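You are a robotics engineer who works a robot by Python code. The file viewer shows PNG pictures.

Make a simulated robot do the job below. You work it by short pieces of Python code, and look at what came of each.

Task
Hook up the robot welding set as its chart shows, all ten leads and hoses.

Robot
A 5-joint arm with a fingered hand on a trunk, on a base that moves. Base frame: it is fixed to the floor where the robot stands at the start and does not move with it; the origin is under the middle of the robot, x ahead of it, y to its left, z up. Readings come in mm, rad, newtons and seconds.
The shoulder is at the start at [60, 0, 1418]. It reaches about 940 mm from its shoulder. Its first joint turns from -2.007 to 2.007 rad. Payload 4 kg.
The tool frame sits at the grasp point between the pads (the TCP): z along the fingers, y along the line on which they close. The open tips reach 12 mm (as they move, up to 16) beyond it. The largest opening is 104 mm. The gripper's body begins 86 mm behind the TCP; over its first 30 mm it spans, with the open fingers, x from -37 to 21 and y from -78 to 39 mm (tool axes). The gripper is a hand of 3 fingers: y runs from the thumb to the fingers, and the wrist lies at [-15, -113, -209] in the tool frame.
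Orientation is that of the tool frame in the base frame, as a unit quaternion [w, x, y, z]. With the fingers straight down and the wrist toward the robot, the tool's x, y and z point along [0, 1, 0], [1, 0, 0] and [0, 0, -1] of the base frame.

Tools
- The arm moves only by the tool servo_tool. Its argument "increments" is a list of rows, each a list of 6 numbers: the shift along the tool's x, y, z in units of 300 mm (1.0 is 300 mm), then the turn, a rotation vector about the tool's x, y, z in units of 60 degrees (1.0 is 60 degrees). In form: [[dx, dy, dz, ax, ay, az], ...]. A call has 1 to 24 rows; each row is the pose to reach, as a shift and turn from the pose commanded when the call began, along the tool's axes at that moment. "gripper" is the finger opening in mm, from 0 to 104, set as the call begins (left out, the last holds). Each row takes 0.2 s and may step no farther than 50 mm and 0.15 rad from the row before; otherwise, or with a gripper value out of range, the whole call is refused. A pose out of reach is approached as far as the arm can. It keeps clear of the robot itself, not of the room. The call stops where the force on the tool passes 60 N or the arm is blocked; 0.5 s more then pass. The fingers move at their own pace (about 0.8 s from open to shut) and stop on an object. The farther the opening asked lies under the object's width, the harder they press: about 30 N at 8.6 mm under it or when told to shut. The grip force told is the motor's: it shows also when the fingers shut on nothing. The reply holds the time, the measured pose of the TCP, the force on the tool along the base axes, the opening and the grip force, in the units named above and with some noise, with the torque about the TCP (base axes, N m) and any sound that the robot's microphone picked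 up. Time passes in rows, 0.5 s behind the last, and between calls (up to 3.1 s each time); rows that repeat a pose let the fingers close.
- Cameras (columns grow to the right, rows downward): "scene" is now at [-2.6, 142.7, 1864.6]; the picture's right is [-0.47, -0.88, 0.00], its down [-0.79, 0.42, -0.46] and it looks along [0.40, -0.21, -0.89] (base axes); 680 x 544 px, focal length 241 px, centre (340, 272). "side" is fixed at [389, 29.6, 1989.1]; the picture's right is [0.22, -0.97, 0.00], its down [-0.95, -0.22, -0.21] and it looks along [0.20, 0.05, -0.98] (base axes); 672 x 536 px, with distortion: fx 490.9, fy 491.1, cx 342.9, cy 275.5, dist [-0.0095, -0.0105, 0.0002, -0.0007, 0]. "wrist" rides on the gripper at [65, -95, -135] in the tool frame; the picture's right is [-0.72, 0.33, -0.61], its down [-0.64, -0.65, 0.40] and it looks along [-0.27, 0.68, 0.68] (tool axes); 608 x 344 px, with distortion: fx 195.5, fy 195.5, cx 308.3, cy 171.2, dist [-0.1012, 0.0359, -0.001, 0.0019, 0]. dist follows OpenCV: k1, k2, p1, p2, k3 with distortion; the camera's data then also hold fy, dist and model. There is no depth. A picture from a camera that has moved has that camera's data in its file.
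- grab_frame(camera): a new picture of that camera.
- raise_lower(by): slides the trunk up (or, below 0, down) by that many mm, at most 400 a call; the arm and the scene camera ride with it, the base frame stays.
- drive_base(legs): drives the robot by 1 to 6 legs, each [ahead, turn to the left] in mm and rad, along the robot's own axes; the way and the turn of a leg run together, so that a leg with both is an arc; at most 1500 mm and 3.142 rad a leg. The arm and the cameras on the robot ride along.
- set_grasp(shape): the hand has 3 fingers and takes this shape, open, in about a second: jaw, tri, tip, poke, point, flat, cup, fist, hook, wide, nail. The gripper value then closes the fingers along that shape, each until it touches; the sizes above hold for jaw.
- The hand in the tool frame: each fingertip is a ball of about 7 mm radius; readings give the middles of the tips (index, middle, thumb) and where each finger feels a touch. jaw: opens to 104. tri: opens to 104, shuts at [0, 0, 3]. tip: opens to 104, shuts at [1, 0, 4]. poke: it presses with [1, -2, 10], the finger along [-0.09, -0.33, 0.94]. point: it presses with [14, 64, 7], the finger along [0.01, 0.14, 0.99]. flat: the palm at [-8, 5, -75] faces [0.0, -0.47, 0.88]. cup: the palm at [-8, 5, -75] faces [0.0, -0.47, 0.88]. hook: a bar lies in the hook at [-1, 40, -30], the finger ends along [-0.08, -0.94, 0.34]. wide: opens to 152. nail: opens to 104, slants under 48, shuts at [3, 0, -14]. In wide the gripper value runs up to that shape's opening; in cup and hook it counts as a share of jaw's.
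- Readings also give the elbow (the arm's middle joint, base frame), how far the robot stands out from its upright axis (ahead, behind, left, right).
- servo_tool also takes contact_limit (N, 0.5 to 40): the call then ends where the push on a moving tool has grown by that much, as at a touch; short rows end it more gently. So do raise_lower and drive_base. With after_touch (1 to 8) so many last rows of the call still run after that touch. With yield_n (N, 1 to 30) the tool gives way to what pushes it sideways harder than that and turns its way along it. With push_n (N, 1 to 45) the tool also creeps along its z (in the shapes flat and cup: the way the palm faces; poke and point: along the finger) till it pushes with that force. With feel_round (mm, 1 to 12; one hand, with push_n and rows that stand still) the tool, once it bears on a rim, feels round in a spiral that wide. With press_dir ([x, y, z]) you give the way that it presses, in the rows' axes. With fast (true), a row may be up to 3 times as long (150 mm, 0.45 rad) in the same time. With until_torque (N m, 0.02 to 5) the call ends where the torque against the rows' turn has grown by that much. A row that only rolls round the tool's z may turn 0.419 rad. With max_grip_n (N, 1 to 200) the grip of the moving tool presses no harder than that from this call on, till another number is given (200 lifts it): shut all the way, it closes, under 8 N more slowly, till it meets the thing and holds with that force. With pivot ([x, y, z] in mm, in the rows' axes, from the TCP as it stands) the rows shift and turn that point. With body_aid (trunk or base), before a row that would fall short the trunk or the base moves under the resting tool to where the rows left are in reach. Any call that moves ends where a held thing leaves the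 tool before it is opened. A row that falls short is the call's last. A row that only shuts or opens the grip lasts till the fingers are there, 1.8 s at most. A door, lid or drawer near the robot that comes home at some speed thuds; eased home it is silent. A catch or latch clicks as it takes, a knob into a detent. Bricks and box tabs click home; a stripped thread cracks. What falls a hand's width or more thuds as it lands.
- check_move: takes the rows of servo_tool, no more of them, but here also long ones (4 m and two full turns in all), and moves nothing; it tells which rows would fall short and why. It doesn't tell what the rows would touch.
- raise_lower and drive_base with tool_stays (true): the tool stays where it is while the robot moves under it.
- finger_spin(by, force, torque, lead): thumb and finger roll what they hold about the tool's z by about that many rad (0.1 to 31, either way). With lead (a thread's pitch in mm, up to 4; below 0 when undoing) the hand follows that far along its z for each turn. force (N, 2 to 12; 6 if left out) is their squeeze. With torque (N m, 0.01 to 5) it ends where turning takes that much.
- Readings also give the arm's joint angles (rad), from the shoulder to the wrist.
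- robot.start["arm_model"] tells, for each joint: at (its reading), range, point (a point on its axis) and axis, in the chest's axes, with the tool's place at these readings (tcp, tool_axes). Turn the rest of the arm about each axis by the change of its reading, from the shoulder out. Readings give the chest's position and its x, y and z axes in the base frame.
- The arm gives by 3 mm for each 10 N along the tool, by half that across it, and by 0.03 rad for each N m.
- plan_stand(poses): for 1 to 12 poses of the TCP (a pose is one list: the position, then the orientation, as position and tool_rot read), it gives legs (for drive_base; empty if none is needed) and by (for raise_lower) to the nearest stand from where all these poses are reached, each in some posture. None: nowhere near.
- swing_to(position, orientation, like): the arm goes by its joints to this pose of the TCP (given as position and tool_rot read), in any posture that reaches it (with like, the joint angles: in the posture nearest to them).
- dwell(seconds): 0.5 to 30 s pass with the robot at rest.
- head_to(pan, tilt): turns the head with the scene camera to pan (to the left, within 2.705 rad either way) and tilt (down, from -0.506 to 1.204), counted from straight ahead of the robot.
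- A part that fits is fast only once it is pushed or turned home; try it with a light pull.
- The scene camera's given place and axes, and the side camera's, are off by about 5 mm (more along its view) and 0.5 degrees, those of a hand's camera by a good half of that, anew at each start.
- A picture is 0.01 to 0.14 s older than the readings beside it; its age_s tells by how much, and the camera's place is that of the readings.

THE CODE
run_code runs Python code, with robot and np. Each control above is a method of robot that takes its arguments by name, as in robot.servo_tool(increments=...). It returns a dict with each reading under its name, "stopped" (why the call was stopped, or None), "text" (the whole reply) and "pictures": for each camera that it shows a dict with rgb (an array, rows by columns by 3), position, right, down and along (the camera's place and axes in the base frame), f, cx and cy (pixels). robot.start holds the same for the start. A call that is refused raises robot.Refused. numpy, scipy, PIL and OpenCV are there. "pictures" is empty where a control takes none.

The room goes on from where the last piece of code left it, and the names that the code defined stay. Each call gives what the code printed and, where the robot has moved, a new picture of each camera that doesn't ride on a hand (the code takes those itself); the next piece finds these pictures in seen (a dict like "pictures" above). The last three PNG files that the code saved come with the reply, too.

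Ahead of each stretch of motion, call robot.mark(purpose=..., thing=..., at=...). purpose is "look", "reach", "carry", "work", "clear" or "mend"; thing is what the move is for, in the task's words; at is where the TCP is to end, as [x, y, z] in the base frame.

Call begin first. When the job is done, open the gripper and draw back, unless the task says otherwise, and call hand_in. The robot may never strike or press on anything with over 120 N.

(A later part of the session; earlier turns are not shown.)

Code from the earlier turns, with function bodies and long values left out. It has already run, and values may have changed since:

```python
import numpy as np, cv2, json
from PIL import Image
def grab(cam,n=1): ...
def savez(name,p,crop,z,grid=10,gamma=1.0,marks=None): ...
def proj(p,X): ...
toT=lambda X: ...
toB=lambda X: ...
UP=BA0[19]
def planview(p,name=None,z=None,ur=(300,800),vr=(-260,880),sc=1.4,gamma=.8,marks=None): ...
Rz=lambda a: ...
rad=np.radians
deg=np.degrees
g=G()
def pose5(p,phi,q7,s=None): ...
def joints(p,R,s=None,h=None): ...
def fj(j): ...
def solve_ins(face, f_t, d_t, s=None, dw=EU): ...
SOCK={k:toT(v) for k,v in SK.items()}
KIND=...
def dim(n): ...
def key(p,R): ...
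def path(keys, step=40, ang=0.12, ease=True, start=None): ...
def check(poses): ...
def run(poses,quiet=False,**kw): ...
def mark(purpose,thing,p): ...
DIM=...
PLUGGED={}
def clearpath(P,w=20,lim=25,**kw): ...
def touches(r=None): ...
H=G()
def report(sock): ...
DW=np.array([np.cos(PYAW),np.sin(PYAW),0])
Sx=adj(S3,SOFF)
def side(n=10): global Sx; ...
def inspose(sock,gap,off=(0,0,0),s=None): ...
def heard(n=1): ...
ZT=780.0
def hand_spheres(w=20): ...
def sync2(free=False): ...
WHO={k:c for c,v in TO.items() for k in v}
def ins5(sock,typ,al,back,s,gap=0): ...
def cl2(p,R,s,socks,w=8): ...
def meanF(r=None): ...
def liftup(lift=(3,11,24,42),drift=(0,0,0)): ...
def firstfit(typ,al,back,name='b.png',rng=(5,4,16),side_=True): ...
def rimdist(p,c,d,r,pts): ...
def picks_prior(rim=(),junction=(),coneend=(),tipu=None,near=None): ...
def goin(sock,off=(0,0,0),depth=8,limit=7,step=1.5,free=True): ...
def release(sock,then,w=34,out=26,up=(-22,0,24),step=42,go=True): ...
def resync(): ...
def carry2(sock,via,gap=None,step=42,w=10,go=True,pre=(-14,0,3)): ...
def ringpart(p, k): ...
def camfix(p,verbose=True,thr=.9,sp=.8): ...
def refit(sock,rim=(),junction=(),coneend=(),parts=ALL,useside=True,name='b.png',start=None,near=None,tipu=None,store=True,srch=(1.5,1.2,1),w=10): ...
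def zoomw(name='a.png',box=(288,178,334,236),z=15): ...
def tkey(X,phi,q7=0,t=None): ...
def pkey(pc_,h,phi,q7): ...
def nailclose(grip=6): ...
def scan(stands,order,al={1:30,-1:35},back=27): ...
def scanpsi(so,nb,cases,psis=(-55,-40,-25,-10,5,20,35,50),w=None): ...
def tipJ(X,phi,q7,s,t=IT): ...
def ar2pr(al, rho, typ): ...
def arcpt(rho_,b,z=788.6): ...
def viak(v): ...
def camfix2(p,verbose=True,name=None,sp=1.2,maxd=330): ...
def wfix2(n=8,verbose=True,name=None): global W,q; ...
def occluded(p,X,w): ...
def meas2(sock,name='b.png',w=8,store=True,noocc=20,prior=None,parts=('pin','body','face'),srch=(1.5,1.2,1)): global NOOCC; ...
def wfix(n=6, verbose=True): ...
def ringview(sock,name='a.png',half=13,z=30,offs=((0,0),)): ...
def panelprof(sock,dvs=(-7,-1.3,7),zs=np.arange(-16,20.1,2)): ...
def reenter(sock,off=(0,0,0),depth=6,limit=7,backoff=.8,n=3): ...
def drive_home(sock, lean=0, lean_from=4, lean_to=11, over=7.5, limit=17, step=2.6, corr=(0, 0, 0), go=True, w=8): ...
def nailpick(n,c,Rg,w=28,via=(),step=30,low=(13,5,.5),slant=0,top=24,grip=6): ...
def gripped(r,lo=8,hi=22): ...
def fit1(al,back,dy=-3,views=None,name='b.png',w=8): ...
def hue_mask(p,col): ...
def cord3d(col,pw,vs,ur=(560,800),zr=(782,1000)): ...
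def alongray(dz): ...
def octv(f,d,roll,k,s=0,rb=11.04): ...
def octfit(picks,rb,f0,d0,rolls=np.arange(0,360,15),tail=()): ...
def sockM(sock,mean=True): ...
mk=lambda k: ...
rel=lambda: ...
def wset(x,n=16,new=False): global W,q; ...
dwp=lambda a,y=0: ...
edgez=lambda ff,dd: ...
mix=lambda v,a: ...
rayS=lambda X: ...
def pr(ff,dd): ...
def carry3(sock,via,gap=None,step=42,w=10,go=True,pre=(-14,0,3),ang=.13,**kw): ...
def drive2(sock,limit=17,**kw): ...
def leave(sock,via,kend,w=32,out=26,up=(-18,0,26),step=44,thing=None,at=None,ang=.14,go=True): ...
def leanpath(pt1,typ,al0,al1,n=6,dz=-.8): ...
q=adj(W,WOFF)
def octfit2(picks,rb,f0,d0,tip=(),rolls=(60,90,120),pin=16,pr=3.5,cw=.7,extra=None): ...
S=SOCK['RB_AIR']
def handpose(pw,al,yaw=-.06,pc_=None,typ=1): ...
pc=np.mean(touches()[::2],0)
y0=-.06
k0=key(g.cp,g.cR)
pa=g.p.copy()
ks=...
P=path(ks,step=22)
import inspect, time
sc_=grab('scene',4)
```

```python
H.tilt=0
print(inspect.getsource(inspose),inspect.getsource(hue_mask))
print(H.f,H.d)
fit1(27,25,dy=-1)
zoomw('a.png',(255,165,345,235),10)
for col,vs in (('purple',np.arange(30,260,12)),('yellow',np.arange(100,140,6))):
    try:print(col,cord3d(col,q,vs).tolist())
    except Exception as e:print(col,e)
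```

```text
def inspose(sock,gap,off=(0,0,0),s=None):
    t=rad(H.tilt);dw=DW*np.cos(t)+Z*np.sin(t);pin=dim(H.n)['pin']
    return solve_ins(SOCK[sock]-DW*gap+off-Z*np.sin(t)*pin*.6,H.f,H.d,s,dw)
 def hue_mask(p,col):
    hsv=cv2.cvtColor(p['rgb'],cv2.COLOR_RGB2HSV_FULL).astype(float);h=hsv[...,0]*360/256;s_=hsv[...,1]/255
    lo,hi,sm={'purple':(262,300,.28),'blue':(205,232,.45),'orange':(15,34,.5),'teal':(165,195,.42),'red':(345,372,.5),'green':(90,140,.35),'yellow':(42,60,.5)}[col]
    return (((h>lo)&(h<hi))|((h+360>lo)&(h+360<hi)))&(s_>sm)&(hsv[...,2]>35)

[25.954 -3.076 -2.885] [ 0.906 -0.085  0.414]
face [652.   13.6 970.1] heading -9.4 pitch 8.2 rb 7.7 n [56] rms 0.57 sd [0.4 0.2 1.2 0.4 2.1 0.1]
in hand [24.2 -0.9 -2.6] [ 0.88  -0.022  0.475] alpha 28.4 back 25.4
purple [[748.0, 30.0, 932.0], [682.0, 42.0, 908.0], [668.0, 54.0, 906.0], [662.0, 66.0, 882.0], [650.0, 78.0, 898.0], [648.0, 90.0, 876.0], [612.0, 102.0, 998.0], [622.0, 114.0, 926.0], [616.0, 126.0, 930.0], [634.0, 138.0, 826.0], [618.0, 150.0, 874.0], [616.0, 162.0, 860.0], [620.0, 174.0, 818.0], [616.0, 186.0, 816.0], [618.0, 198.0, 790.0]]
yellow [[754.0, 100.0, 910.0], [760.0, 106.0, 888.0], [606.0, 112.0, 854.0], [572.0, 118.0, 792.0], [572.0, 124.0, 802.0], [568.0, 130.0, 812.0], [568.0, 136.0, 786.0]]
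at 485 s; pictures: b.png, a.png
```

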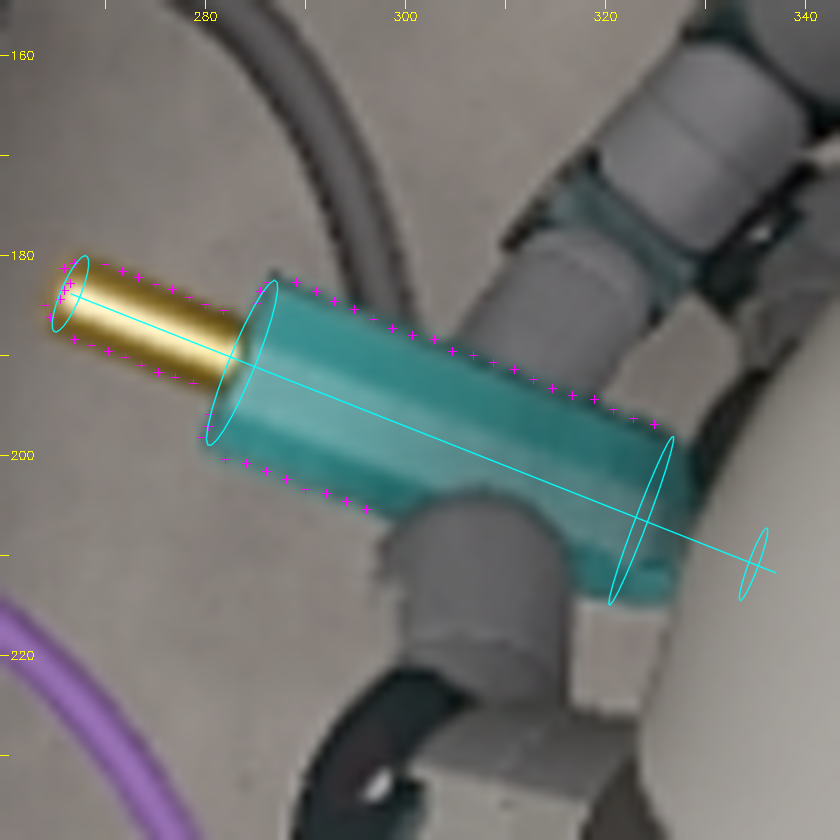

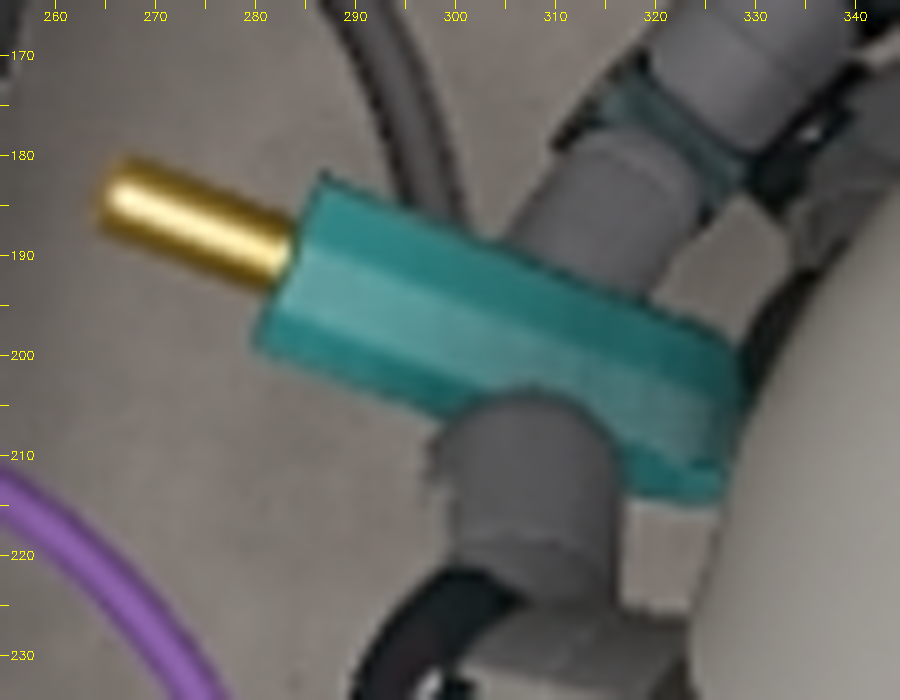

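```python
from scipy.interpolate import PchipInterpolator as PI
def dens(P,n=60):
    P=np.array(P,float);t=np.r_[0,np.cumsum(np.linalg.norm(np.diff(P,axis=0),axis=1))];return PI(t,P)(np.linspace(0,t[-1],n))
CORD={'black':(dens([(722,-52,914),(700,-47,910),(669,-30,895),(647,-1,875),(627,25,860),(610,103,830),(560,205,795)]),4.3),
'purple':(dens([(722,28,914),(704,31,912),(680,42,906),(655,72,892),(640,106,875),(615,170,840),(590,260,800)]),2.6),
'yellow':(dens([(722,98,914),(690,99,910),(650,101,893),(606,112,850),(572,130,800)]),2.6)}
def pen(p,R,w=9,s=None):
    S_=hand_spheres(w);C=p+S_[:,:3]@R.T;r=S_[:,3];o={}
    for k,(X,cr) in CORD.items():
        d=np.linalg.norm(C[:,None]-X,axis=2)-r[:,None]-cr;i,j=np.unravel_index(d.argmin(),d.shape)
        o[k]=(int(d.min()),int(i),X[j].round().astype(int).tolist(),(R.T@(X[j]-C[i])).round().astype(int).tolist())
    return o
for typ,al,back in ((1,39,26),(1,34,32),(-1,42,24),(-1,50,24)):
  for s in (g.s,np.array([100,150,1240.]),np.array([100,0,1240.])):
    p_,R_=ins5('RB_AIR',typ,al,back,s);box,out,j=cl2(p_,R_,s,['RB_JIG','RB_BUS','RB_SENSOR'],9)
    print(typ,al,back,s.round(),int(box),{k:v[0] for k,v in out.items()},'zt',R_[:,2].round(2),'\n     ',pen(p_,R_,9,s))
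S_=hand_spheres(9);print(np.c_[np.arange(len(S_)),S_].round().astype(int).tolist())
```

```text
1 39 26 [  94.  327. 1240.] 17 {'RB_JIG': 20, 'RB_BUS': 4, 'RB_SENSOR': 58} zt [ 0.63  0.33 -0.7 ] 
      {'black': (-11, 25, [671, -32, 896], [-5, 4, -18]), 'purple': (0, 23, [702, 32, 912], [3, -22, 1]), 'yellow': (55, 29, [669, 100, 903], [-27, -62, 65])}
1 39 26 [ 100.  150. 1240.] 17 {'RB_JIG': 19, 'RB_BUS': 7, 'RB_SENSOR': 67} zt [ 0.63  0.44 -0.64] 
      {'black': (-15, 26, [671, -32, 896], [-5, 11, -10]), 'purple': (6, 22, [712, 29, 913], [4, -27, -2]), 'yellow': (70, 22, [708, 98, 913], [-23, -84, 27])}
1 39 26 [ 100.    0. 1240.] 17 {'RB_JIG': 18, 'RB_BUS': 12, 'RB_SENSOR': 75} zt [ 0.63  0.53 -0.57] 
      {'black': (-22, 26, [675, -35, 899], [0, 1, -9]), 'purple': (13, 22, [712, 29, 913], [-2, -33, 7]), 'yellow': (78, 22, [712, 98, 913], [-32, -84, 43])}
1 34 32 [  94.  327. 1240.] 23 {'RB_JIG': 18, 'RB_BUS': 4, 'RB_SENSOR': 60} zt [ 0.56  0.36 -0.75] 
      {'black': (-15, 25, [675, -35, 899], [-3, 5, -14]), 'purple': (1, 23, [702, 32, 912], [1, -22, 5]), 'yellow': (61, 29, [672, 100, 904], [-25, -63, 74])}
1 34 32 [ 100.  150. 1240.] 23 {'RB_JIG': 17, 'RB_BUS': 7, 'RB_SENSOR': 68} zt [ 0.56  0.47 -0.69] 
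      {'black': (-17, 26, [675, -35, 899], [-2, 12, -7]), 'purple': (6, 22, [712, 29, 913], [5, -27, 1]), 'yellow': (70, 22, [708, 98, 913], [-19, -84, 31])}
1 34 32 [ 100.    0. 1240.] 23 {'RB_JIG': 16, 'RB_BUS': 12, 'RB_SENSOR': 75} zt [ 0.56  0.55 -0.62] 
      {'black': (-24, 26, [675, -35, 899], [-3, 4, -5]), 'purple': (12, 22, [712, 29, 913], [0, -32, 8]), 'yellow': (78, 22, [708, 98, 913], [-28, -84, 44])}
-1 42 24 [  94.  327. 1240.] 15 {'RB_JIG': 41, 'RB_BUS': 7, 'RB_SENSOR': 16} zt [ 0.67 -0.66 -0.35] 
      {'black': (31, 23, [655, -13, 882], [55, -5, 0]), 'purple': (-23, 27, [683, 40, 907], [5, -5, 0]), 'yellow': (6, 28, [688, 99, 910], [-25, 23, -27])}
-1 42 24 [ 100.  150. 1240.] 15 {'RB_JIG': 33, 'RB_BUS': 1, 'RB_SENSOR': 28} zt [ 0.67 -0.59 -0.46] 
      {'black': (25, 23, [661, -21, 888], [47, -12, 0]), 'purple': (-24, 27, [692, 35, 910], [-4, 3, 2]), 'yellow': (22, 28, [691, 99, 910], [-29, 44, -26])}
-1 42 24 [ 100.    0. 1240.] 15 {'RB_JIG': 26, 'RB_BUS': 0, 'RB_SENSOR': 40} zt [ 0.67 -0.51 -0.54] 
      {'black': (18, 23, [671, -32, 896], [35, -22, 2]), 'purple': (-18, 26, [692, 35, 910], [-8, -3, -8]), 'yellow': (36, 28, [695, 99, 911], [-31, 62, -23])}
-1 50 24 [  94.  327. 1240.] 10 {'RB_JIG': 45, 'RB_BUS': 14, 'RB_SENSOR': 25} zt [ 0.77 -0.61 -0.21] 
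      {'black': (26, 23, [652, -8, 880], [50, -3, -7]), 'purple': (-27, 28, [668, 53, 901], [9, -2, -2]), 'yellow': (0, 29, [669, 100, 903], [-26, 29, -8])}
-1 50 24 [ 100.  150. 1240.] 15 {'RB_JIG': 37, 'RB_BUS': 12, 'RB_SENSOR': 34} zt [ 0.77 -0.54 -0.34] 
      {'black': (19, 23, [658, -17, 885], [42, -9, -6]), 'purple': (-29, 28, [679, 43, 906], [0, 6, 4]), 'yellow': (20, 28, [678, 99, 907], [-37, 35, -27])}
-1 50 24 [ 100.    0. 1240.] 15 {'RB_JIG': 29, 'RB_BUS': 10, 'RB_SENSOR': 46} zt [ 0.77 -0.47 -0.43] 
      {'black': (13, 23, [664, -25, 891], [33, -15, -6]), 'purple': (-18, 28, [687, 38, 908], [-8, 15, 9]), 'yellow': (36, 28, [682, 99, 908], [-39, 57, -25])}
[[0, 2, 12, -14, 7], [1, 3, 19, -18, 8], [2, 3, 25, -21, 8], [3, 4, 32, -32, 8], [4, 5, 40, -44, 9], [5, 6, 38, -55, 10], [6, 7, 34, -64, 12], [7, 8, 29, -74, 13], [8, -8, -5, -47, 8], [9, -8, 1, -34, 8], [10, -9, 12, -31, 8], [11, -11, 25, -32, 9], [12, -12, 27, -45, 9], [13, -12, 28, -60, 11], [14, -13, 29, -74, 13], [15, 2, -12, -15, 8], [16, 2, -20, -17, 9], [17, 2, -26, -18, 10], [18, 2, -34, -20, 10], [19, 2, -38, -35, 10], [20, 2, -41, -46, 12], [21, 3, -44, -57, 14], [22, 4, -46, -68, 18], [23, 4, -44, -84, 19], [24, -4, 12, -88, 25], [25, -5, -6, -95, 26], [26, -5, -24, -101, 27], [27, -6, -42, -108, 28], [28, -15, -44, -117, 34], [29, -15, -62, -140, 36], [30, -15, -79, -163, 38], [31, -15, -96, -186, 41], [32, -15, -113, -209, 43], [33, 71, -103, -144, 19], [34, 60, -105, -150, 8], [35, 43, -102, -157, 8], [36, 27, -98, -163, 8], [37, 10, -95, -170, 8]]
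at 485 s; pictures: none, as the robot has not moved
```

```python
from scipy.optimize import least_squares
def plugsph(f,d,n=None,cord=0):
    D_=dim(n or H.n);S=[np.r_[f+d*x,D_['pr']] for x in(D_['pin']-D_['pr'],D_['pin']*.45)]+[np.r_[f-d*x,D_['r']] for x in(4,13,22,31)]+[np.r_[f-d*42,D_['cr']+1.5]]
    return np.array(S)
def allsph(k,S_):
    R=pose5(k[:3],k[3],k[4]);return k[:3]+S_[:,:3]@R.T,R
def gaps(k,S_,cords,socks):
    C,R=allsph(k,S_);r=S_[:,3];o={}
    for n,(X,cr) in cords.items():o[n]=(np.linalg.norm(C[:,None]-X,axis=2)-r[:,None]-cr)
    for so in socks:
        q_=np.c_[np.clip(C[:,0],UP-40,UP),np.tile(SOCK[so][1:],(len(C),1))];o[so]=np.linalg.norm(C-q_,axis=1)-r-dim(WHO[so])['r']
    o['panel']=np.where(C[:,2]<1004+r,UP-C[:,0]-r,np.hypot(np.maximum(UP-C[:,0],0),C[:,2]-1004)-r);o['table']=C[:,2]-r-ZT
    return o
def trajopt(K,S_,cords,socks,wt,sm=.12,margin=6,cm=3,free_end=False,nfev=40):
    K=np.array(K,float);sc=np.array([1,1,1,120,120.]);n=len(K);cache={}
    def pt(k):
        kk=k.tobytes()
        if kk not in cache:
            o=gaps(k,S_,cords,socks);r=[]
            for nm,v in o.items():
                if nm in cords:
                    X=cords[nm][0];s_=np.r_[0,np.cumsum(np.linalg.norm(np.diff(X,axis=0),axis=1))];w_=wt[nm]*np.minimum(3,(60/(s_+15))**1.2)
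                    r.append((np.maximum(0,cm-v)*w_).max(0)*.5)
                else:r.append(np.maximum(0,margin-v)*3)
            cache[kk]=np.concatenate(r)
        return cache[kk]
    def rs(x):
        KK=np.vstack([K[0],x.reshape(-1,5)/sc,K[-1]]);Y=KK*sc
        return np.concatenate([pt(k) for k in KK[1:-1]]+[np.diff(Y,2,axis=0).ravel()*sm*6,np.diff(Y,axis=0).ravel()*sm*3])
    o=least_squares(rs,(K[1:-1]*sc).ravel(),max_nfev=nfev,diff_step=None,x_scale=5.);print('cost %.0f'%o.cost)
    return np.vstack([K[0],o.x.reshape(-1,5)/sc,K[-1]])
def showK(K,S_,cords,socks):
    for k in K:
        o=gaps(k,S_,cords,socks);R=pose5(k[:3],k[3],k[4]);d=R@H.d;pw=k[:3]+R@(H.f-25*H.d)
        print(pw.round().astype(int),'hd %4.0f pit %3.0f'%(deg(np.arctan2(d[1],d[0])),deg(np.arcsin(d[2]))),'ph %3.0f q7 %3.0f'%(deg(k[3]),deg(k[4])),' '.join('%s %d(%d)'%(n.split('_')[-1][:4],v.min(),np.unravel_index(v.argmin(),v.shape)[0]) for n,v in o.items() if v.min()<15))
def pk(pw,hd,pit,back=25):
    dw=Rz(rad(hd))@np.array([np.cos(rad(pit)),0,np.sin(rad(pit))]);return key(*solve_ins(np.array(pw,float),H.f-back*H.d,H.d,None,dw))
def resamp(K,n):
    K=np.array(K);sc=np.array([1,1,1,120,120.]);t=np.r_[0,np.cumsum(np.linalg.norm(np.diff(K*sc,axis=0),axis=1))];return PI(t,K)(np.linspace(0,t[-1],n))
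sync2(True)
SA=np.vstack([hand_spheres(9),plugsph(H.f,H.d)]);so3=['RB_JIG','RB_BUS','RB_SENSOR'];CD={k:(dens(v[0],36),v[1]) for k,v in CORD.items()}
S0=SOCK['RB_AIR'];kE=pk(S0-DW*(25+23),0,5)
t0=time.time();res={}
for nm,mid in (('yaw',[pk((668,14,925),35,-15),pk((682,8,870),40,-15),pk((698,2,835),25,-5)]),('straight',[pk((660,25,925),0,-15),pk((680,25,880),0,-15),pk((700,10,840),0,-5)])):
    K=resamp([key(g.cp,g.cR)]+mid+[kE],15)
    res[nm]=K=trajopt(K,SA,CD,so3,{'black':1,'purple':.45,'yellow':.45},nfev=25);print(nm,time.time()-t0);showK(K,SA,CD,so3)
```

```text
cost 336
yaw 1.5148210525512695
[628  18 967] hd  -10 pit   8 ph  58 q7  85 
[635  19 955] hd   -9 pit   8 ph  58 q7  84 
[643  20 944] hd   -8 pit   8 ph  58 q7  83 
[651  22 933] hd   -6 pit   7 ph  58 q7  82 
[659  24 921] hd   -5 pit   7 ph  59 q7  82 purp 13(38)
[667  27 911] hd   -4 pit   6 ph  59 q7  81 blac 12(3) purp 1(38) BUS 11(38)
[675  30 901] hd   -2 pit   6 ph  59 q7  80 blac 3(4) purp -4(15) BUS 5(38)
[684  35 892] hd   -1 pit   6 ph  59 q7  79 blac 1(4) purp -1(16) BUS 9(38)
[693  39 884] hd    1 pit   6 ph  59 q7  78 blac 4(13) purp 5(8)
[702  42 876] hd    2 pit   6 ph  59 q7  77 blac 2(14) purp 2(8)
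[709  43 868] hd    3 pit   5 ph  59 q7  76 blac 0(14) purp 8(8)
[715  41 860] hd    4 pit   5 ph  59 q7  76 blac 1(14) purp 2(25) pane 11(38)
[719  34 851] hd    3 pit   5 ph  58 q7  76 blac -3(24) purp -4(23) pane 7(38)
[720  20 842] hd    2 pit   5 ph  59 q7  76 blac -14(24) purp -13(23) BUS 14(22) pane 5(38)
[720  -2 834] hd    0 pit   5 ph  59 q7  76 blac -24(25) purp 1(22) pane 6(38)
cost 227
straight 2.7423670291900635
[628  18 967] hd  -10 pit   8 ph  58 q7  85 
[633  16 958] hd  -10 pit   9 ph  57 q7  85 
[638  14 949] hd  -10 pit   9 ph  57 q7  85 
[643  13 940] hd   -9 pit   9 ph  57 q7  85 
[648  11 930] hd   -9 pit   9 ph  57 q7  85 
[653  10 921] hd   -9 pit   9 ph  56 q7  85 
[659   8 912] hd   -9 pit  10 ph  56 q7  84 blac 6(2)
[664   6 902] hd   -9 pit  10 ph  56 q7  84 blac -4(2) purp 10(18)
[670   4 891] hd   -8 pit  10 ph  56 q7  84 blac -6(2) purp 2(18)
[676   2 881] hd   -8 pit  10 ph  56 q7  84 blac -10(10) purp 1(18)
[681  -1 872] hd   -7 pit  10 ph  56 q7  83 blac -2(9) purp 5(19)
[686  -3 863] hd   -6 pit   9 ph  56 q7  82 blac -4(8) purp 7(20)
[692  -5 855] hd   -5 pit   8 ph  57 q7  81 blac -2(24) purp 7(21)
[703  -5 845] hd   -3 pit   7 ph  58 q7  79 blac -12(25) purp 3(22)
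[720  -2 834] hd    0 pit   5 ph  59 q7  76 blac -24(25) purp 1(22) pane 6(38)
at 485 s; pictures: scene, side
```

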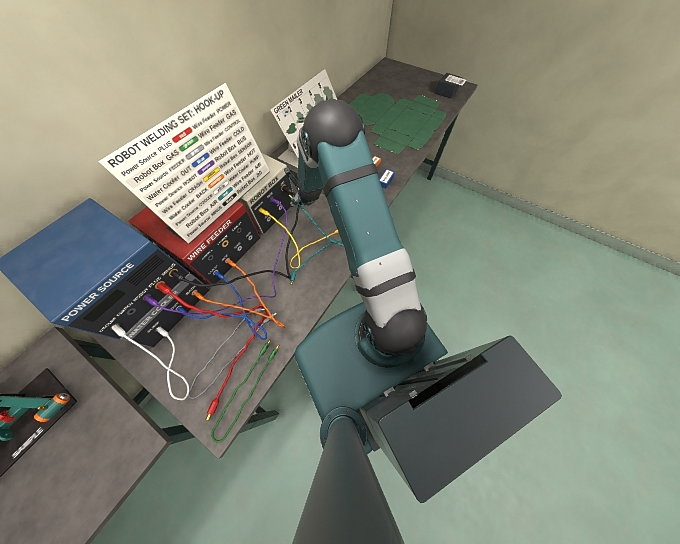

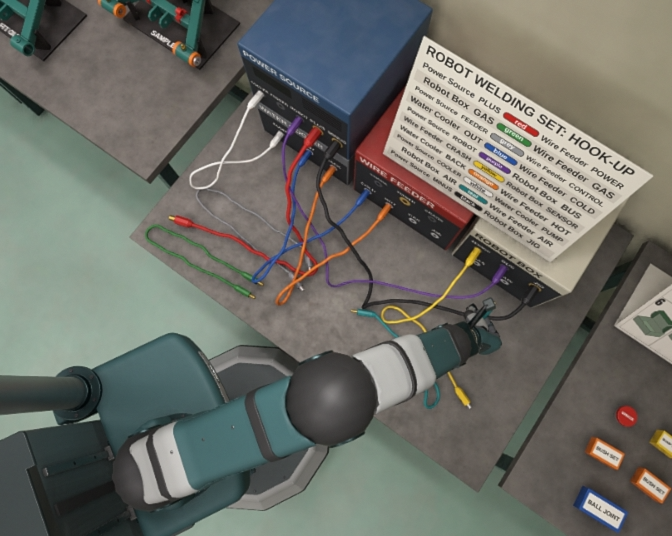

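```python
def rodsim(X0,cr,Cs,r,EI=5000.,h=12.,stick=0.):
    L=np.linalg.norm(np.diff(X0,axis=0),axis=1).sum();n=int(L/h)+1;X0=dens(X0,n);l0=np.linalg.norm(np.diff(X0,axis=0),axis=1);h=l0.mean()
    X0=np.vstack([2*X0[0]-X0[1],X0]);l0=np.r_[l0[0],l0];n+=1
    D2=np.diff(np.eye(n),2,axis=0)*np.sqrt(EI/h**3);D1=np.diff(np.eye(n),axis=0)
    A=np.zeros(((n-2)*3,n))
    for i in range(n-2):
        for j in range(3):A[i*3+j,i+1]=1-(j+1)/3;A[i*3+j,i+2]=(j+1)/3
    w=np.full(n,2e-4);w[-1]=.02;w[:2]=1e4;K0=np.kron(D2.T@D2+np.diag(w),np.eye(3));X=X0.copy();out=[];kc=8.;ks=20.
    for C in Cs:
        for it in range(14):
            Gd=K0@(X-X0).ravel();Hs=K0+np.eye(3*n)*.01;e=D1@X;l=np.linalg.norm(e,axis=1);t=e/l[:,None]
            J=(D1[:,:,None]*t[:,None,:]).reshape(n-1,-1);Gd=Gd+ks*J.T@(l-l0);Hs=Hs+ks*J.T@J
            Pp=A@X;dv=Pp[:,None]-C;dd=np.linalg.norm(dv,axis=2);pe=r+cr-dd;jj=pe.argmax(1);ii=np.where(pe[np.arange(len(Pp)),jj]>0)[0];F=np.zeros(3);who=-1
            if len(ii):
                nn=dv[ii,jj[ii]]/dd[ii,jj[ii]][:,None];J=(A[ii][:,:,None]*nn[:,None,:]).reshape(len(ii),-1);pp=pe[ii,jj[ii]];Gd=Gd-kc*J.T@pp;Hs=Hs+kc*J.T@J;F=(kc*pp[:,None]*nn).sum(0);who=jj[ii][pp.argmax()]
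            st=-np.linalg.solve(Hs,Gd).reshape(n,3);m=np.abs(st).max();X=X+st*min(1,2/(m+1e-9))*.8
            if m<.02:break
        out.append((X.copy(),(K0@(X-X0).ravel()).reshape(n,3)[2:].sum(0),who,np.linalg.norm(X-X0,axis=1)[:11].max()))
    return out
def simpath(K,S_,cords,socks,EI={'black':5000,'red':5000},n=70,every=5,show=True):
    KK=resamp(K,n);Cs=[allsph(k,S_)[0] for k in KK];o={nm:rodsim(X,cr,Cs,S_[:,3],EI.get(nm,1200)) for nm,(X,cr) in cords.items()}
    if show:
      for i in list(range(0,n,every))+[n-1]:
        k=KK[i];R=pose5(k[:3],k[3],k[4]);d=R@H.d;pw=k[:3]+R@(H.f-25*H.d);hd=gaps(k,S_,{},socks);s=''
        for nm in cords:
            X,F,who,dm=o[nm][i];Xt=(X-k[:3])@R;j=np.abs(Xt[:14,0]+2).argmin()
            if dm>1 or i==n-1:s+=' | %s d%.0f s%d F%s y,z(%.0f,%.0f)'%(nm[:3],dm,who,(R.T@F).round(1).tolist(),Xt[j,1],Xt[j,2])
        print(pw.round().astype(int),'hd%4.0f p%3.0f'%(deg(np.arctan2(d[1],d[0])),deg(np.arcsin(d[2]))),' '.join('%s %d'%(n_.split('_')[-1][:4],v.min()) for n_,v in hd.items() if v.min()<10),s)
    return KK,o
kE=pk(S0-DW*(25+23),0,8);k0=key(g.cp,g.cR)
t0=time.time()
print('A');KK,o=simpath([k0,pk((668,14,930),35,-12),pk((684,8,875),40,-15),pk((700,2,838),25,-5),kE],SA,CD,so3);print(time.time()-t0)
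print('B');KK,o=simpath([k0,pk((665,25,930),5,0),pk((690,38,888),10,0),pk((712,35,850),8,5),pk((717,15,835),3,8),kE],SA,CD,so3)
```

```text
A
[628  18 967] hd -10 p  8  
[636  17 966] hd   2 p  4  
[644  17 961] hd  13 p -0  
[652  16 954] hd  22 p -5  
[659  15 945] hd  29 p -9  
[666  14 934] hd  34 p-11  
[672  13 920] hd  37 p-13   | pur d8 s38 F[-0.4, 0.7, 0.5] y,z(-64,49)
[678  11 898] hd  39 p-14   | pur d8 s-1 F[-0.0, 0.0, 0.1] y,z(-65,23)
[683   8 876] hd  40 p-15 JIG 8  | bla d18 s13 F[-1.4, 2.0, 1.0] y,z(52,-66)
[690   6 858] hd  37 p-13 JIG 5  | bla d42 s14 F[-3.5, 5.4, 3.9] y,z(45,-73)
[696   3 843] hd  30 p -8   | bla d57 s14 F[-4.1, 5.5, 1.5] y,z(45,-81)
[702   1 838] hd  23 p -4   | bla d45 s24 F[-0.9, 5.3, -3.1] y,z(37,-104)
[708   0 836] hd  16 p  1   | bla d44 s25 F[1.1, 2.0, -3.1] y,z(18,-116)
[715  -2 835] hd   7 p  5   | bla d41 s25 F[1.2, 1.9, -2.0] y,z(14,-118)
[720  -2 834] hd   0 p  8 pane 7  | bla d38 s25 F[1.1, 1.8, -1.4] y,z(15,-116) | pur d0 s-1 F[-0.0, 0.0, 0.0] y,z(-72,-76) | yel d0 s-1 F[0.0, 0.0, 0.0] y,z(-124,-56)
0.2013082504272461
B
[628  18 967] hd -10 p  8  
[637  19 959] hd  -5 p  5  
[647  20 951] hd  -1 p  3  
[656  22 941] hd   2 p  1  
[664  25 931] hd   5 p  0  
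[672  28 920] hd   7 p -0 BUS 8 
[679  33 908] hd   8 p -0 BUS 5  | pur d21 s41 F[-0.2, 1.3, 0.3] y,z(5,-2)
[686  37 895] hd  10 p -0   | pur d38 s41 F[-0.8, 1.5, 0.8] y,z(6,-2)
[693  38 883] hd  10 p  0   | pur d43 s43 F[-0.5, 1.2, 0.6] y,z(7,-23)
[701  37 870] hd  10 p  2   | bla d3 s14 F[-0.0, 0.1, 0.0] y,z(54,-78) | pur d59 s10 F[-1.0, 1.5, 1.5] y,z(5,-26)
[708  36 857] hd   9 p  4   | bla d6 s14 F[0.1, 0.2, -0.1] y,z(48,-93) | pur d73 s10 F[-1.4, 2.2, 2.2] y,z(6,-24)
[713  34 847] hd   7 p  6   | bla d11 s24 F[-0.0, 0.5, 0.0] y,z(42,-98) | pur d85 s43 F[-1.5, 2.3, 1.4] y,z(7,-23)
[716  23 837] hd   5 p  7   | bla d23 s24 F[0.6, 0.9, -0.6] y,z(31,-113) | pur d103 s10 F[-1.1, 3.5, 1.8] y,z(4,-30)
[718   9 835] hd   2 p  8 pane 8  | bla d30 s25 F[0.9, 1.0, -0.9] y,z(15,-117) | pur d114 s43 F[-0.7, 4.3, 1.1] y,z(6,-27)
[720  -2 834] hd   0 p  8 pane 7  | bla d38 s25 F[1.1, 1.8, -1.4] y,z(15,-116) | pur d126 s43 F[-0.2, 5.2, 1.2] y,z(4,-29) | yel d0 s-1 F[0.0, 0.0, 0.0] y,z(-124,-56)
at 485 s; pictures: none, as the robot has not moved
```

```python
sc_=grab('scene',12);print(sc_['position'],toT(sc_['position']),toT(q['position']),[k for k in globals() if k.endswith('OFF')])
mk_=np.vstack([proj(sc_,toB(CD[n][0][::3])) for n in CD]+[proj(sc_,toB(np.array([SOCK[k] for k in ('RB_JIG','RB_BUS','RB_SENSOR','RB_GAS','WF_AIR','WF_POWER')])))])
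savez('a.png',sc_,(235,170,325,290),9,grid=5,gamma=.8,marks=mk_)
mk_=np.vstack([proj(q,toB(CD[n][0][::2])) for n in CD])
savez('b.png',q,(170,110,400,344),4,grid=10,gamma=.9,marks=mk_)
mk_=np.vstack([proj(Sx,toB(CD[n][0][::2])) for n in CD])
savez('c.png',Sx,(350,230,560,360),5,grid=10,gamma=.9,marks=mk_)
```

```text
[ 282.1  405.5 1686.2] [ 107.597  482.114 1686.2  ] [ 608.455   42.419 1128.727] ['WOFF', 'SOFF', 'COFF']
at 485 s; pictures: a.png, b.png, c.png
```

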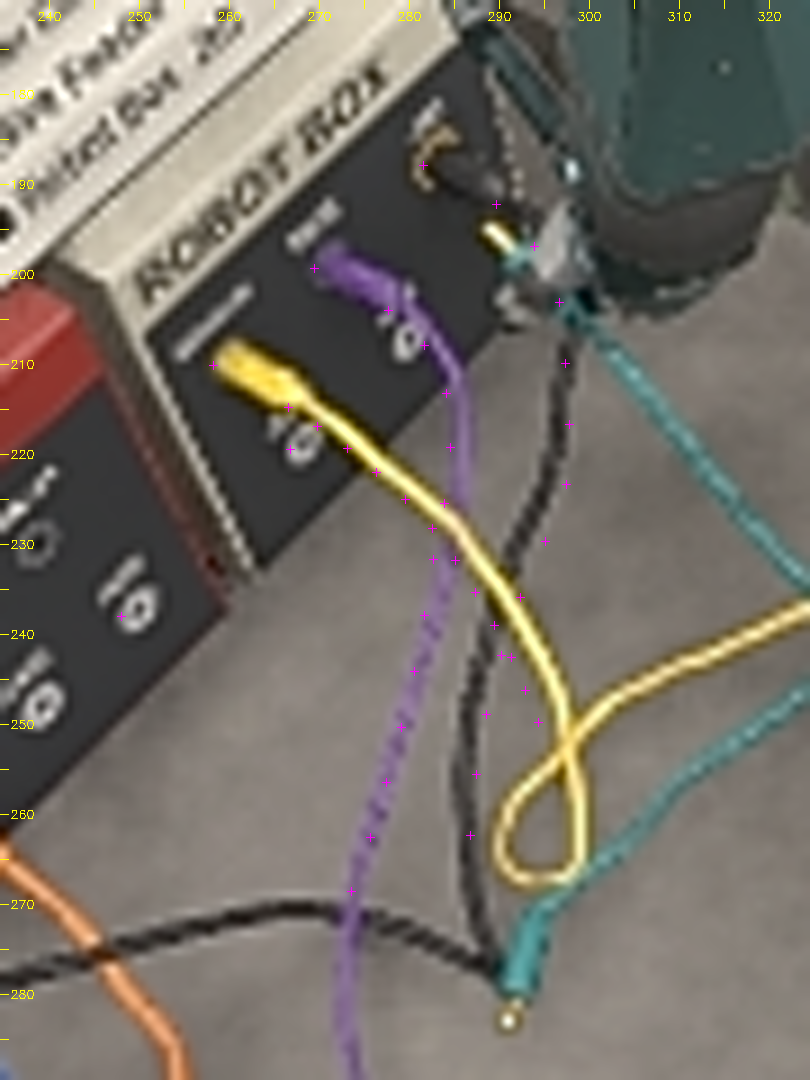

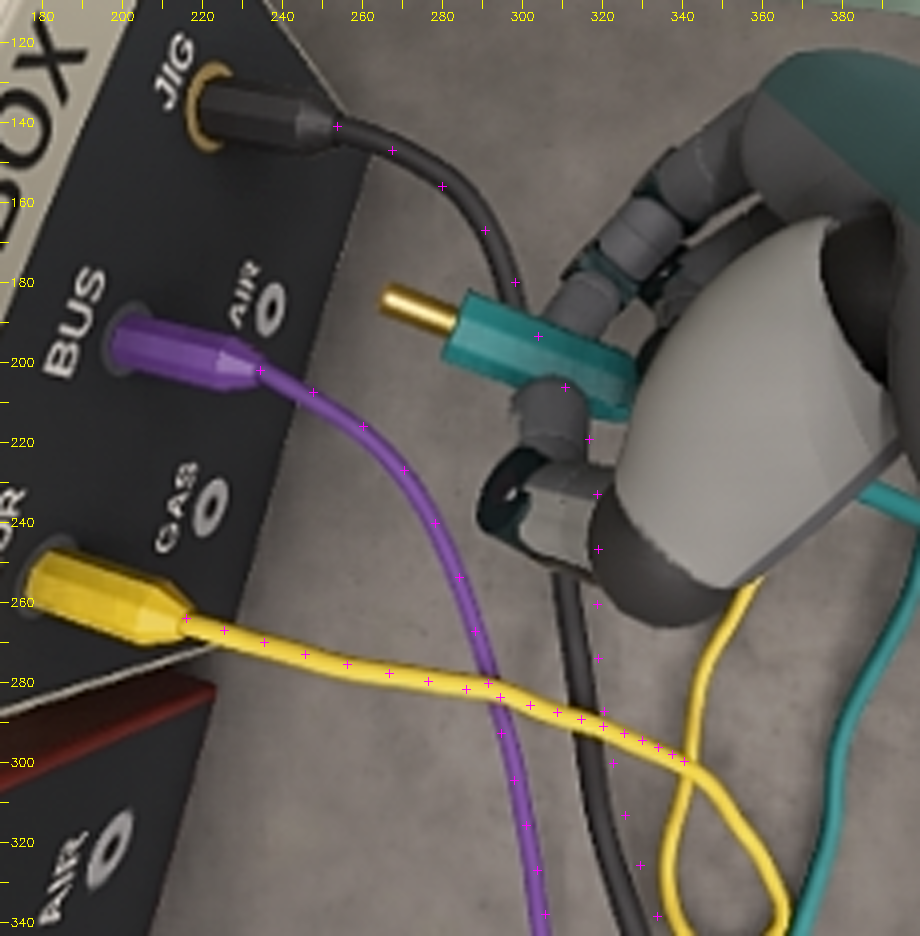

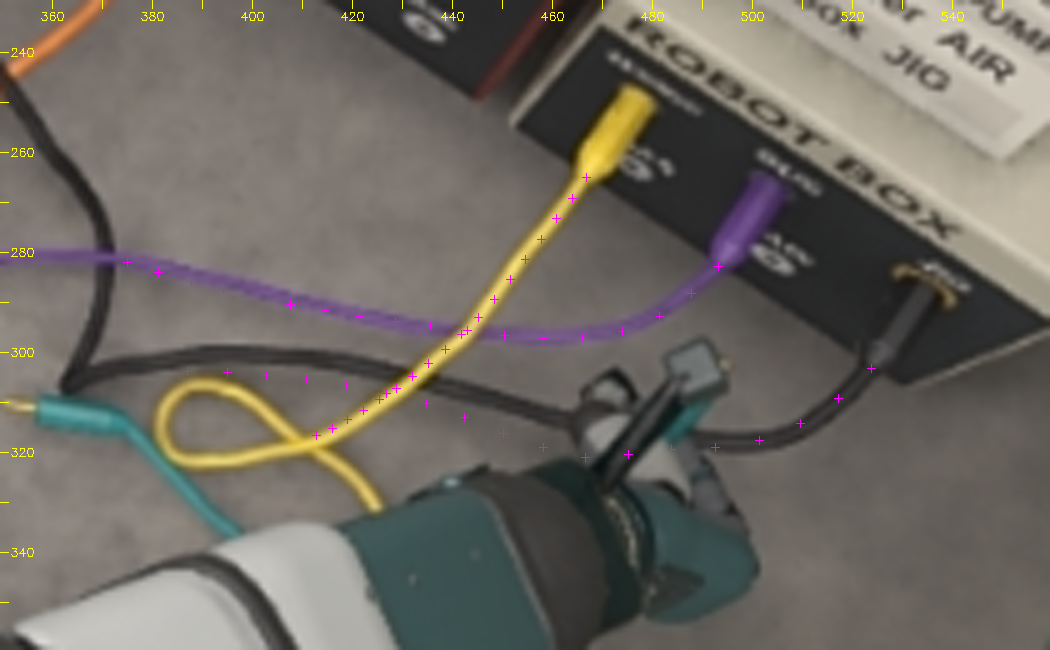

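```python
CORD['black']=(dens([(722,-52,914),(700,-47,910),(669,-30,895),(651,-1,875),(640,27,858),(622,103,826),(575,192,795)]),4.3)
CD={k:(dens(v[0],36),v[1]) for k,v in CORD.items()}
def pcost(K,S_,cords,socks,wt,n=48,infl=2.5,margin=7,wfin=None):
    KK=resamp(K,n);Cs=[allsph(k,S_)[0] for k in KK];c=0
    for k in KK[:-2]:
        for nm,v in gaps(k,S_,{},socks).items():c+=max(0,margin-v.min())**2*4
    for nm,(X,cr) in cords.items():
        o=rodsim(X,cr+infl,Cs,S_[:,3],5000 if cr>4 else 1200,h=14);dm=np.array([x[3] for x in o]);F=np.array([np.linalg.norm(x[1]) for x in o])
        c+=wt[nm]*(dm.max()**2*.25+(dm**2).mean()*.25+dm[-1]**2*.25+F.max()**2*30)
    Y=KK*[1,1,1,120,120];return c+np.linalg.norm(np.diff(Y,axis=0),axis=1).sum()*1.5
def cem(f,x0,sd,it=10,pop=24,tmax=50,seed=0):
    rg=np.random.default_rng(seed);x=np.array(x0,float);sd=np.array(sd,float);t0=time.time();best=(f(x),x.copy())
    for i in range(it):
        Xs=x+rg.normal(size=(pop,len(x)))*sd;Xs[0]=best[1];cs=np.array([f(a) for a in Xs]);j=np.argsort(cs)[:pop//4]
        if cs[j[0]]<best[0]:best=(cs[j[0]],Xs[j[0]].copy())
        sd=.72*sd+.28*np.sqrt(((Xs[j]-x)**2).mean(0));x=Xs[j].mean(0)
        if time.time()-t0>tmax:break
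    print('its',i+1,'cost %.0f'%best[0],best[1].reshape(-1,5).round().astype(int).tolist());return best[1],sd
CD2={k:CD[k] for k in('black','purple')}
def Kof(x):return [k0]+[pk(a[:3],a[3],a[4]) for a in x.reshape(-1,5)]+[kE]
def f_(x):
    try:return pcost(Kof(x),SA,CD2,so3,{'black':1,'purple':.5})
    except Exception as e:return 1e9
xb,sdb=cem(f_,[668,10,925,15,-12, 692,15,878,20,-10, 710,25,840,10,0],[8,8,8,10,8]*3,it=30,tmax=70)
KK,o=simpath(Kof(xb),SA,CD,so3)
```

```text
its 18 cost 1758 [[660, 6, 919, 8, 8], [674, 15, 885, 17, 10], [695, 27, 855, 24, 12]]
[628  18 967] hd -10 p  8  
[636  12 956] hd  -5 p  8  
[644   8 945] hd  -0 p  8  
[652   6 933] hd   4 p  8  
[659   6 921] hd   8 p  8  
[664   8 909] hd  12 p  8  
[669  12 895] hd  15 p  9   | bla d3 s11 F[-0.1, 0.0, 0.1] y,z(41,-24)
[676  16 882] hd  18 p 10   | bla d13 s11 F[-0.3, 0.5, 0.1] y,z(54,-39)
[684  22 869] hd  21 p 11   | bla d12 s12 F[-0.3, 0.5, 0.1] y,z(57,-54) | pur d2 s20 F[0.0, -0.0, -0.0] y,z(-90,-30)
[693  26 857] hd  24 p 12   | bla d14 s13 F[-0.4, 0.5, 0.1] y,z(60,-68) | pur d6 s22 F[-0.0, -0.1, -0.0] y,z(-113,-38)
[700  26 850] hd  23 p 13   | bla d21 s14 F[-0.8, 0.7, 0.3] y,z(60,-75) | pur d11 s22 F[0.1, -0.1, -0.1] y,z(-118,-50)
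[706  22 844] hd  21 p 13   | bla d21 s14 F[-0.3, 1.0, -0.1] y,z(54,-89) | pur d8 s22 F[0.1, -0.1, -0.1] y,z(-123,-57)
[712  16 839] hd  15 p 13   | bla d32 s24 F[-0.8, 1.6, 0.1] y,z(44,-94) | pur d8 s23 F[0.0, -0.2, -0.0] y,z(-100,-68)
[717   7 835] hd   8 p 11   | bla d34 s25 F[0.7, 1.3, -1.1] y,z(18,-117) | pur d4 s23 F[0.0, -0.1, -0.0] y,z(-80,-77)
[720  -2 834] hd   0 p  8 pane 7  | bla d39 s25 F[1.0, 1.8, -1.4] y,z(13,-118) | pur d0 s-1 F[0.0, -0.0, -0.0] y,z(-72,-76) | yel d0 s-1 F[0.0, 0.0, 0.0] y,z(-124,-56)
at 485 s; pictures: none, as the robot has not moved
```

```python
xb2=np.array([[660,9,919,9,8],[676,19,885,19,9],[696,28,856,24,11]],float).ravel()
KK=resamp(Kof(xb2),20);showK(KK,SA,CD,so3)
P=[mk(k) for k in KK[1:12]]
print(check(P)[:40])
mark('carry','teal lead',P[-1][0]);r=run(P,contact_limit=6)
wfix();side();print(r['fingertips'])
savez('a.png',q,(150,60,450,344),3,grid=10,gamma=.9)
savez('b.png',Sx,(380,220,580,370),5,grid=10,gamma=.9)
```

```text
[628  18 967] hd  -10 pit   8 ph  58 q7  85 
[634  14 959] hd   -6 pit   8 ph  57 q7  81 
[640  12 951] hd   -3 pit   8 ph  56 q7  77 
[645  10 943] hd    0 pit   8 ph  55 q7  74 
[651   9 935] hd    4 pit   8 ph  53 q7  70 
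[656   9 926] hd    7 pit   8 ph  52 q7  67 
[661   9 918] hd    9 pit   8 ph  50 q7  64 blac 13(2) purp 14(38)
[665  11 909] hd   12 pit   8 ph  48 q7  61 blac 7(2) purp 6(38)
[669  14 899] hd   15 pit   8 ph  46 q7  58 blac 2(11) purp 2(18) BUS 13(38)
[673  17 890] hd   18 pit   9 ph  44 q7  56 blac -3(11) purp -2(18) BUS 14(38)
[678  20 881] hd   20 pit   9 ph  41 q7  54 blac -4(12) purp 0(19)
[685  24 870] hd   22 pit  10 ph  39 q7  53 blac -5(13) purp -2(20)
[692  27 861] hd   23 pit  11 ph  36 q7  52 blac -7(13) purp -6(21)
[697  28 855] hd   24 pit  11 ph  36 q7  52 blac -10(14) purp -9(22)
[702  27 849] hd   23 pit  11 ph  37 q7  53 blac -11(14) purp -10(22)
[707  24 845] hd   21 pit  12 ph  38 q7  55 blac -13(24) purp -8(22)
[711  20 841] hd   18 pit  12 ph  41 q7  59 blac -18(24) purp -6(23)
[714  14 837] hd   13 pit  12 ph  45 q7  64 blac -21(24) purp -5(23) pane 13(38)
[717   7 835] hd    7 pit  11 ph  50 q7  70 blac -20(25) purp -2(23) pane 9(38)
[720  -2 834] hd    0 pit   8 ph  56 q7  77 blac -25(25) purp 1(22) pane 7(38)
every row is in reach
fingertips at the 
t 489.9 p [691.3  24.2 860.2] F [-1.8 -1.4  2.5] open 7.0 grip 30.3 stop None ['stops so far: 1'] touch [[2.4, 6.6, -13.3], None, [0.5, -8.5, -14.8]]
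   off [-0.8 -2.1  2.5] [-0.23 -0.16 -0.13]
camfix2 pts 257 [-0.25  1.52  0.73] sd [0.2  0.18 0.12] rms px 0.16 bias -0.18
[[2.4, 9.8, -13.9], [-7.3, -1.7, -58.3], [0.2, -13.1, -16.0]]
at 490 s; pictures: scene, side, a.png, b.png
```

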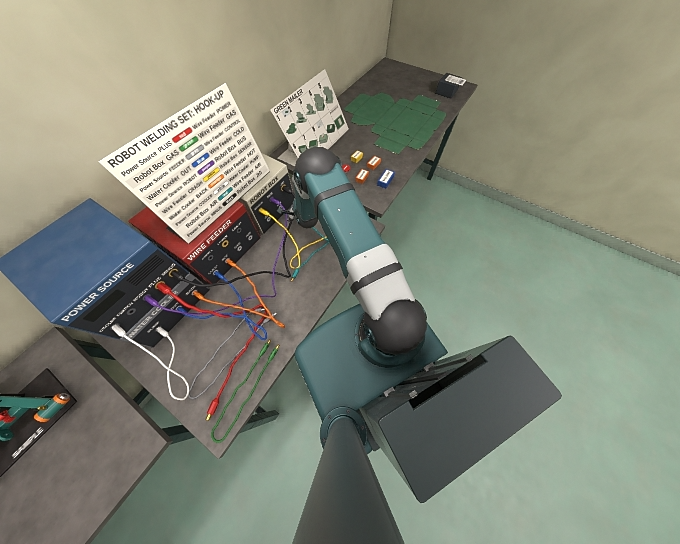

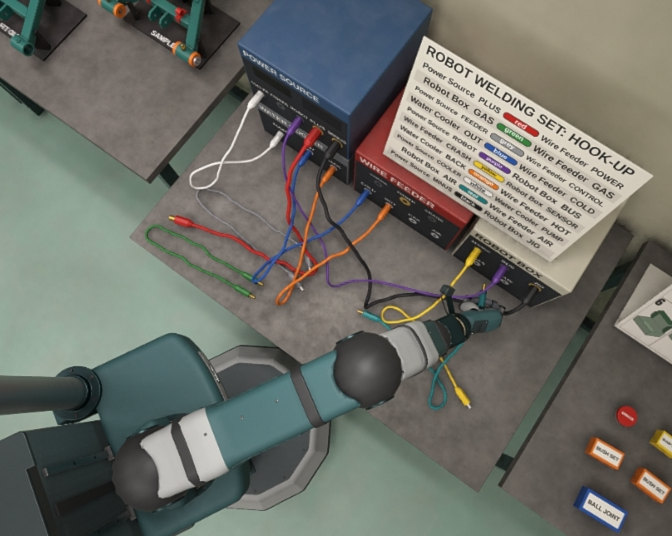

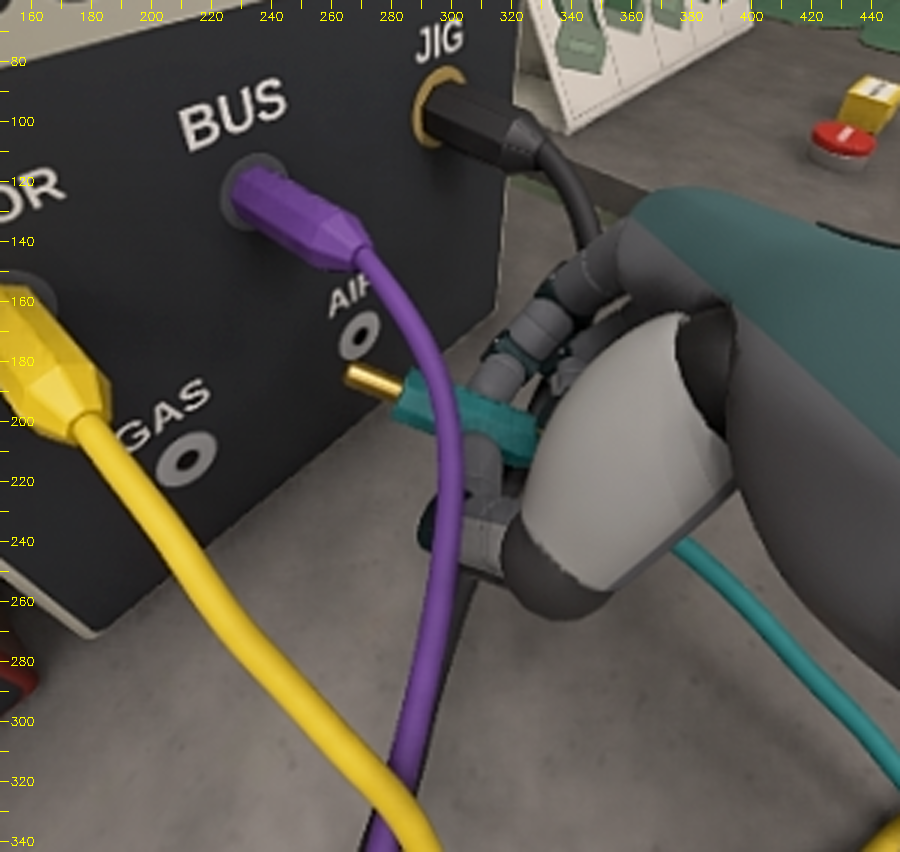

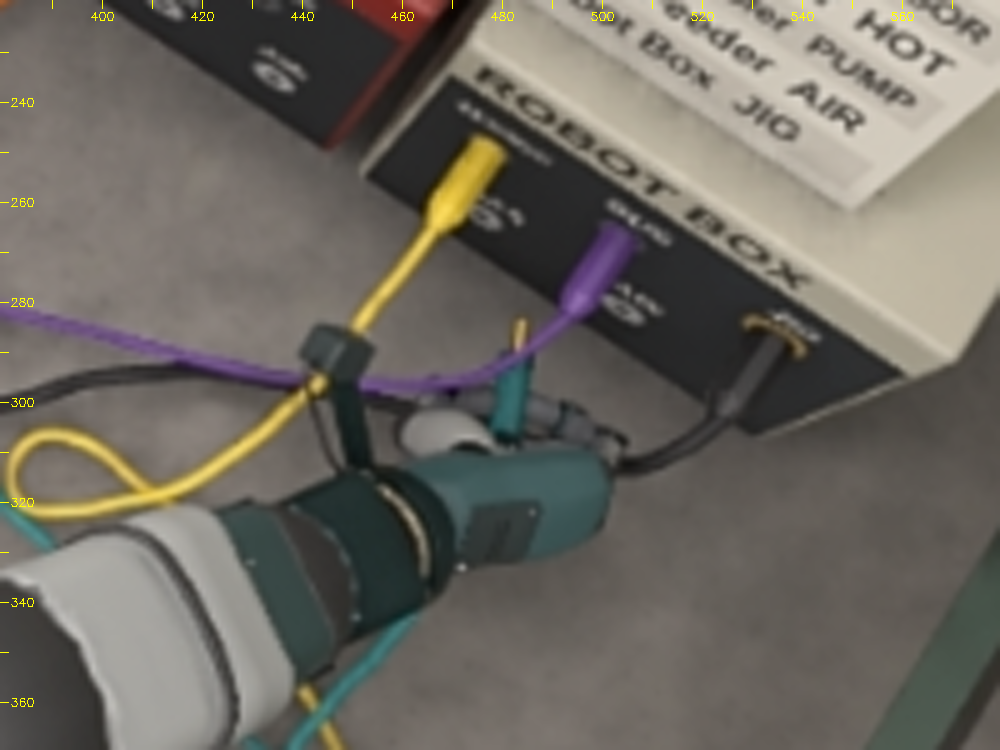

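```python
P=[mk(k) for k in KK[12:]]
mark('carry','teal lead',P[-1][0]);r=run(P,contact_limit=7)
wfix();side();print(r['fingertips'],r['wrist_torque']);report('RB_AIR')
savez('a.png',q,(150,60,450,344),3,grid=10,gamma=.9)
savez('b.png',Sx,(380,220,580,370),5,grid=10,gamma=.9)
zoomw('c.png',(245,160,335,230),10)
```

```text
Traceback (most recent call last):
  File "code295", line 2, in <module>
    mark('carry','teal lead',P[-1][0]);r=run(P,contact_limit=7)
                                         ~~~^^^^^^^^^^^^^^^^^^^
  File "code9", line 25, in run
    ch=poses[i:i+sz];r=robot.servo_tool(increments=rows(ch),**kw);upd(r,quiet and not r['stopped'])
                       ~~~~~~~~~~~~~~~~^^^^^^^^^^^^^^^^^^^^^^^^^^
Refused: row 8 steps farther than a row can; nothing moved
at 490 s; pictures: scene, side
```

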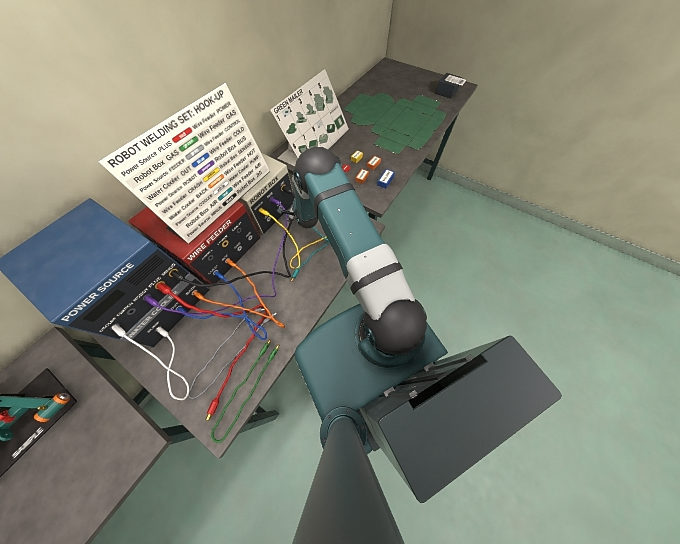

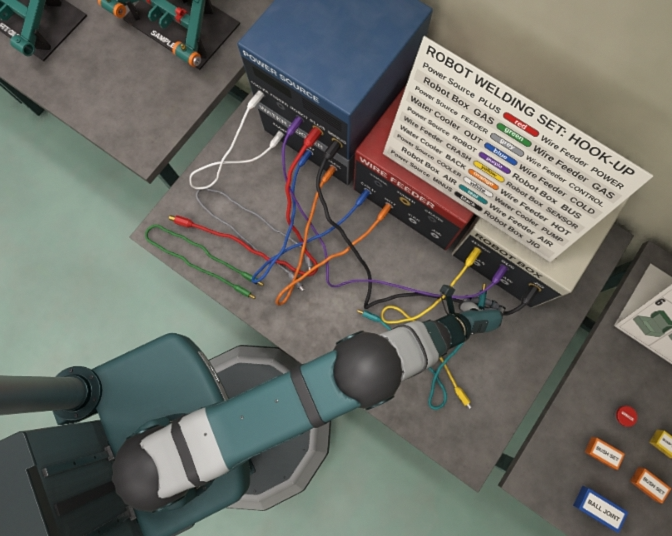

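```python
P=[mk(k) for k in resamp(KK[11:],14)[1:]]
mark('carry','teal lead',P[-1][0]);r=run(P,contact_limit=7)
wfix();side();print(r['fingertips'],r['wrist_torque']);report('RB_AIR')
savez('a.png',q,(150,60,450,344),3,grid=10,gamma=.9)
savez('b.png',Sx,(380,220,580,370),5,grid=10,gamma=.9)
zoomw('c.png',(245,160,335,230),10)
```

```text
t 492.0 p [709.1  20.9 840.4] F [-3.8 -1.   4.6] open 7.0 grip 29.3 stop stopped in row 6: the force on the tool changed by as much as was asked; the commanded pose now lies on the row's line, as far along as the tool got ['stops so far: 1'] touch [[3.3, 7.2, -14.0], None, [0.8, -8.1, -14.7]]
camfix2 pts 235 [ 0.62 -0.6  -0.88] sd [0.2  0.14 0.09] rms px 0.16 bias -0.16
[[2.4, 9.8, -13.9], [-7.3, -1.7, -58.3], [0.2, -13.1, -16.0]] [-0.17, 0.1, -0.15]
tip-socket [-29.4  36.6  28. ] face gap 43.8 yaw 22.7 pitch 11.3
at 492 s; pictures: scene, side, a.png, b.png, c.png
```

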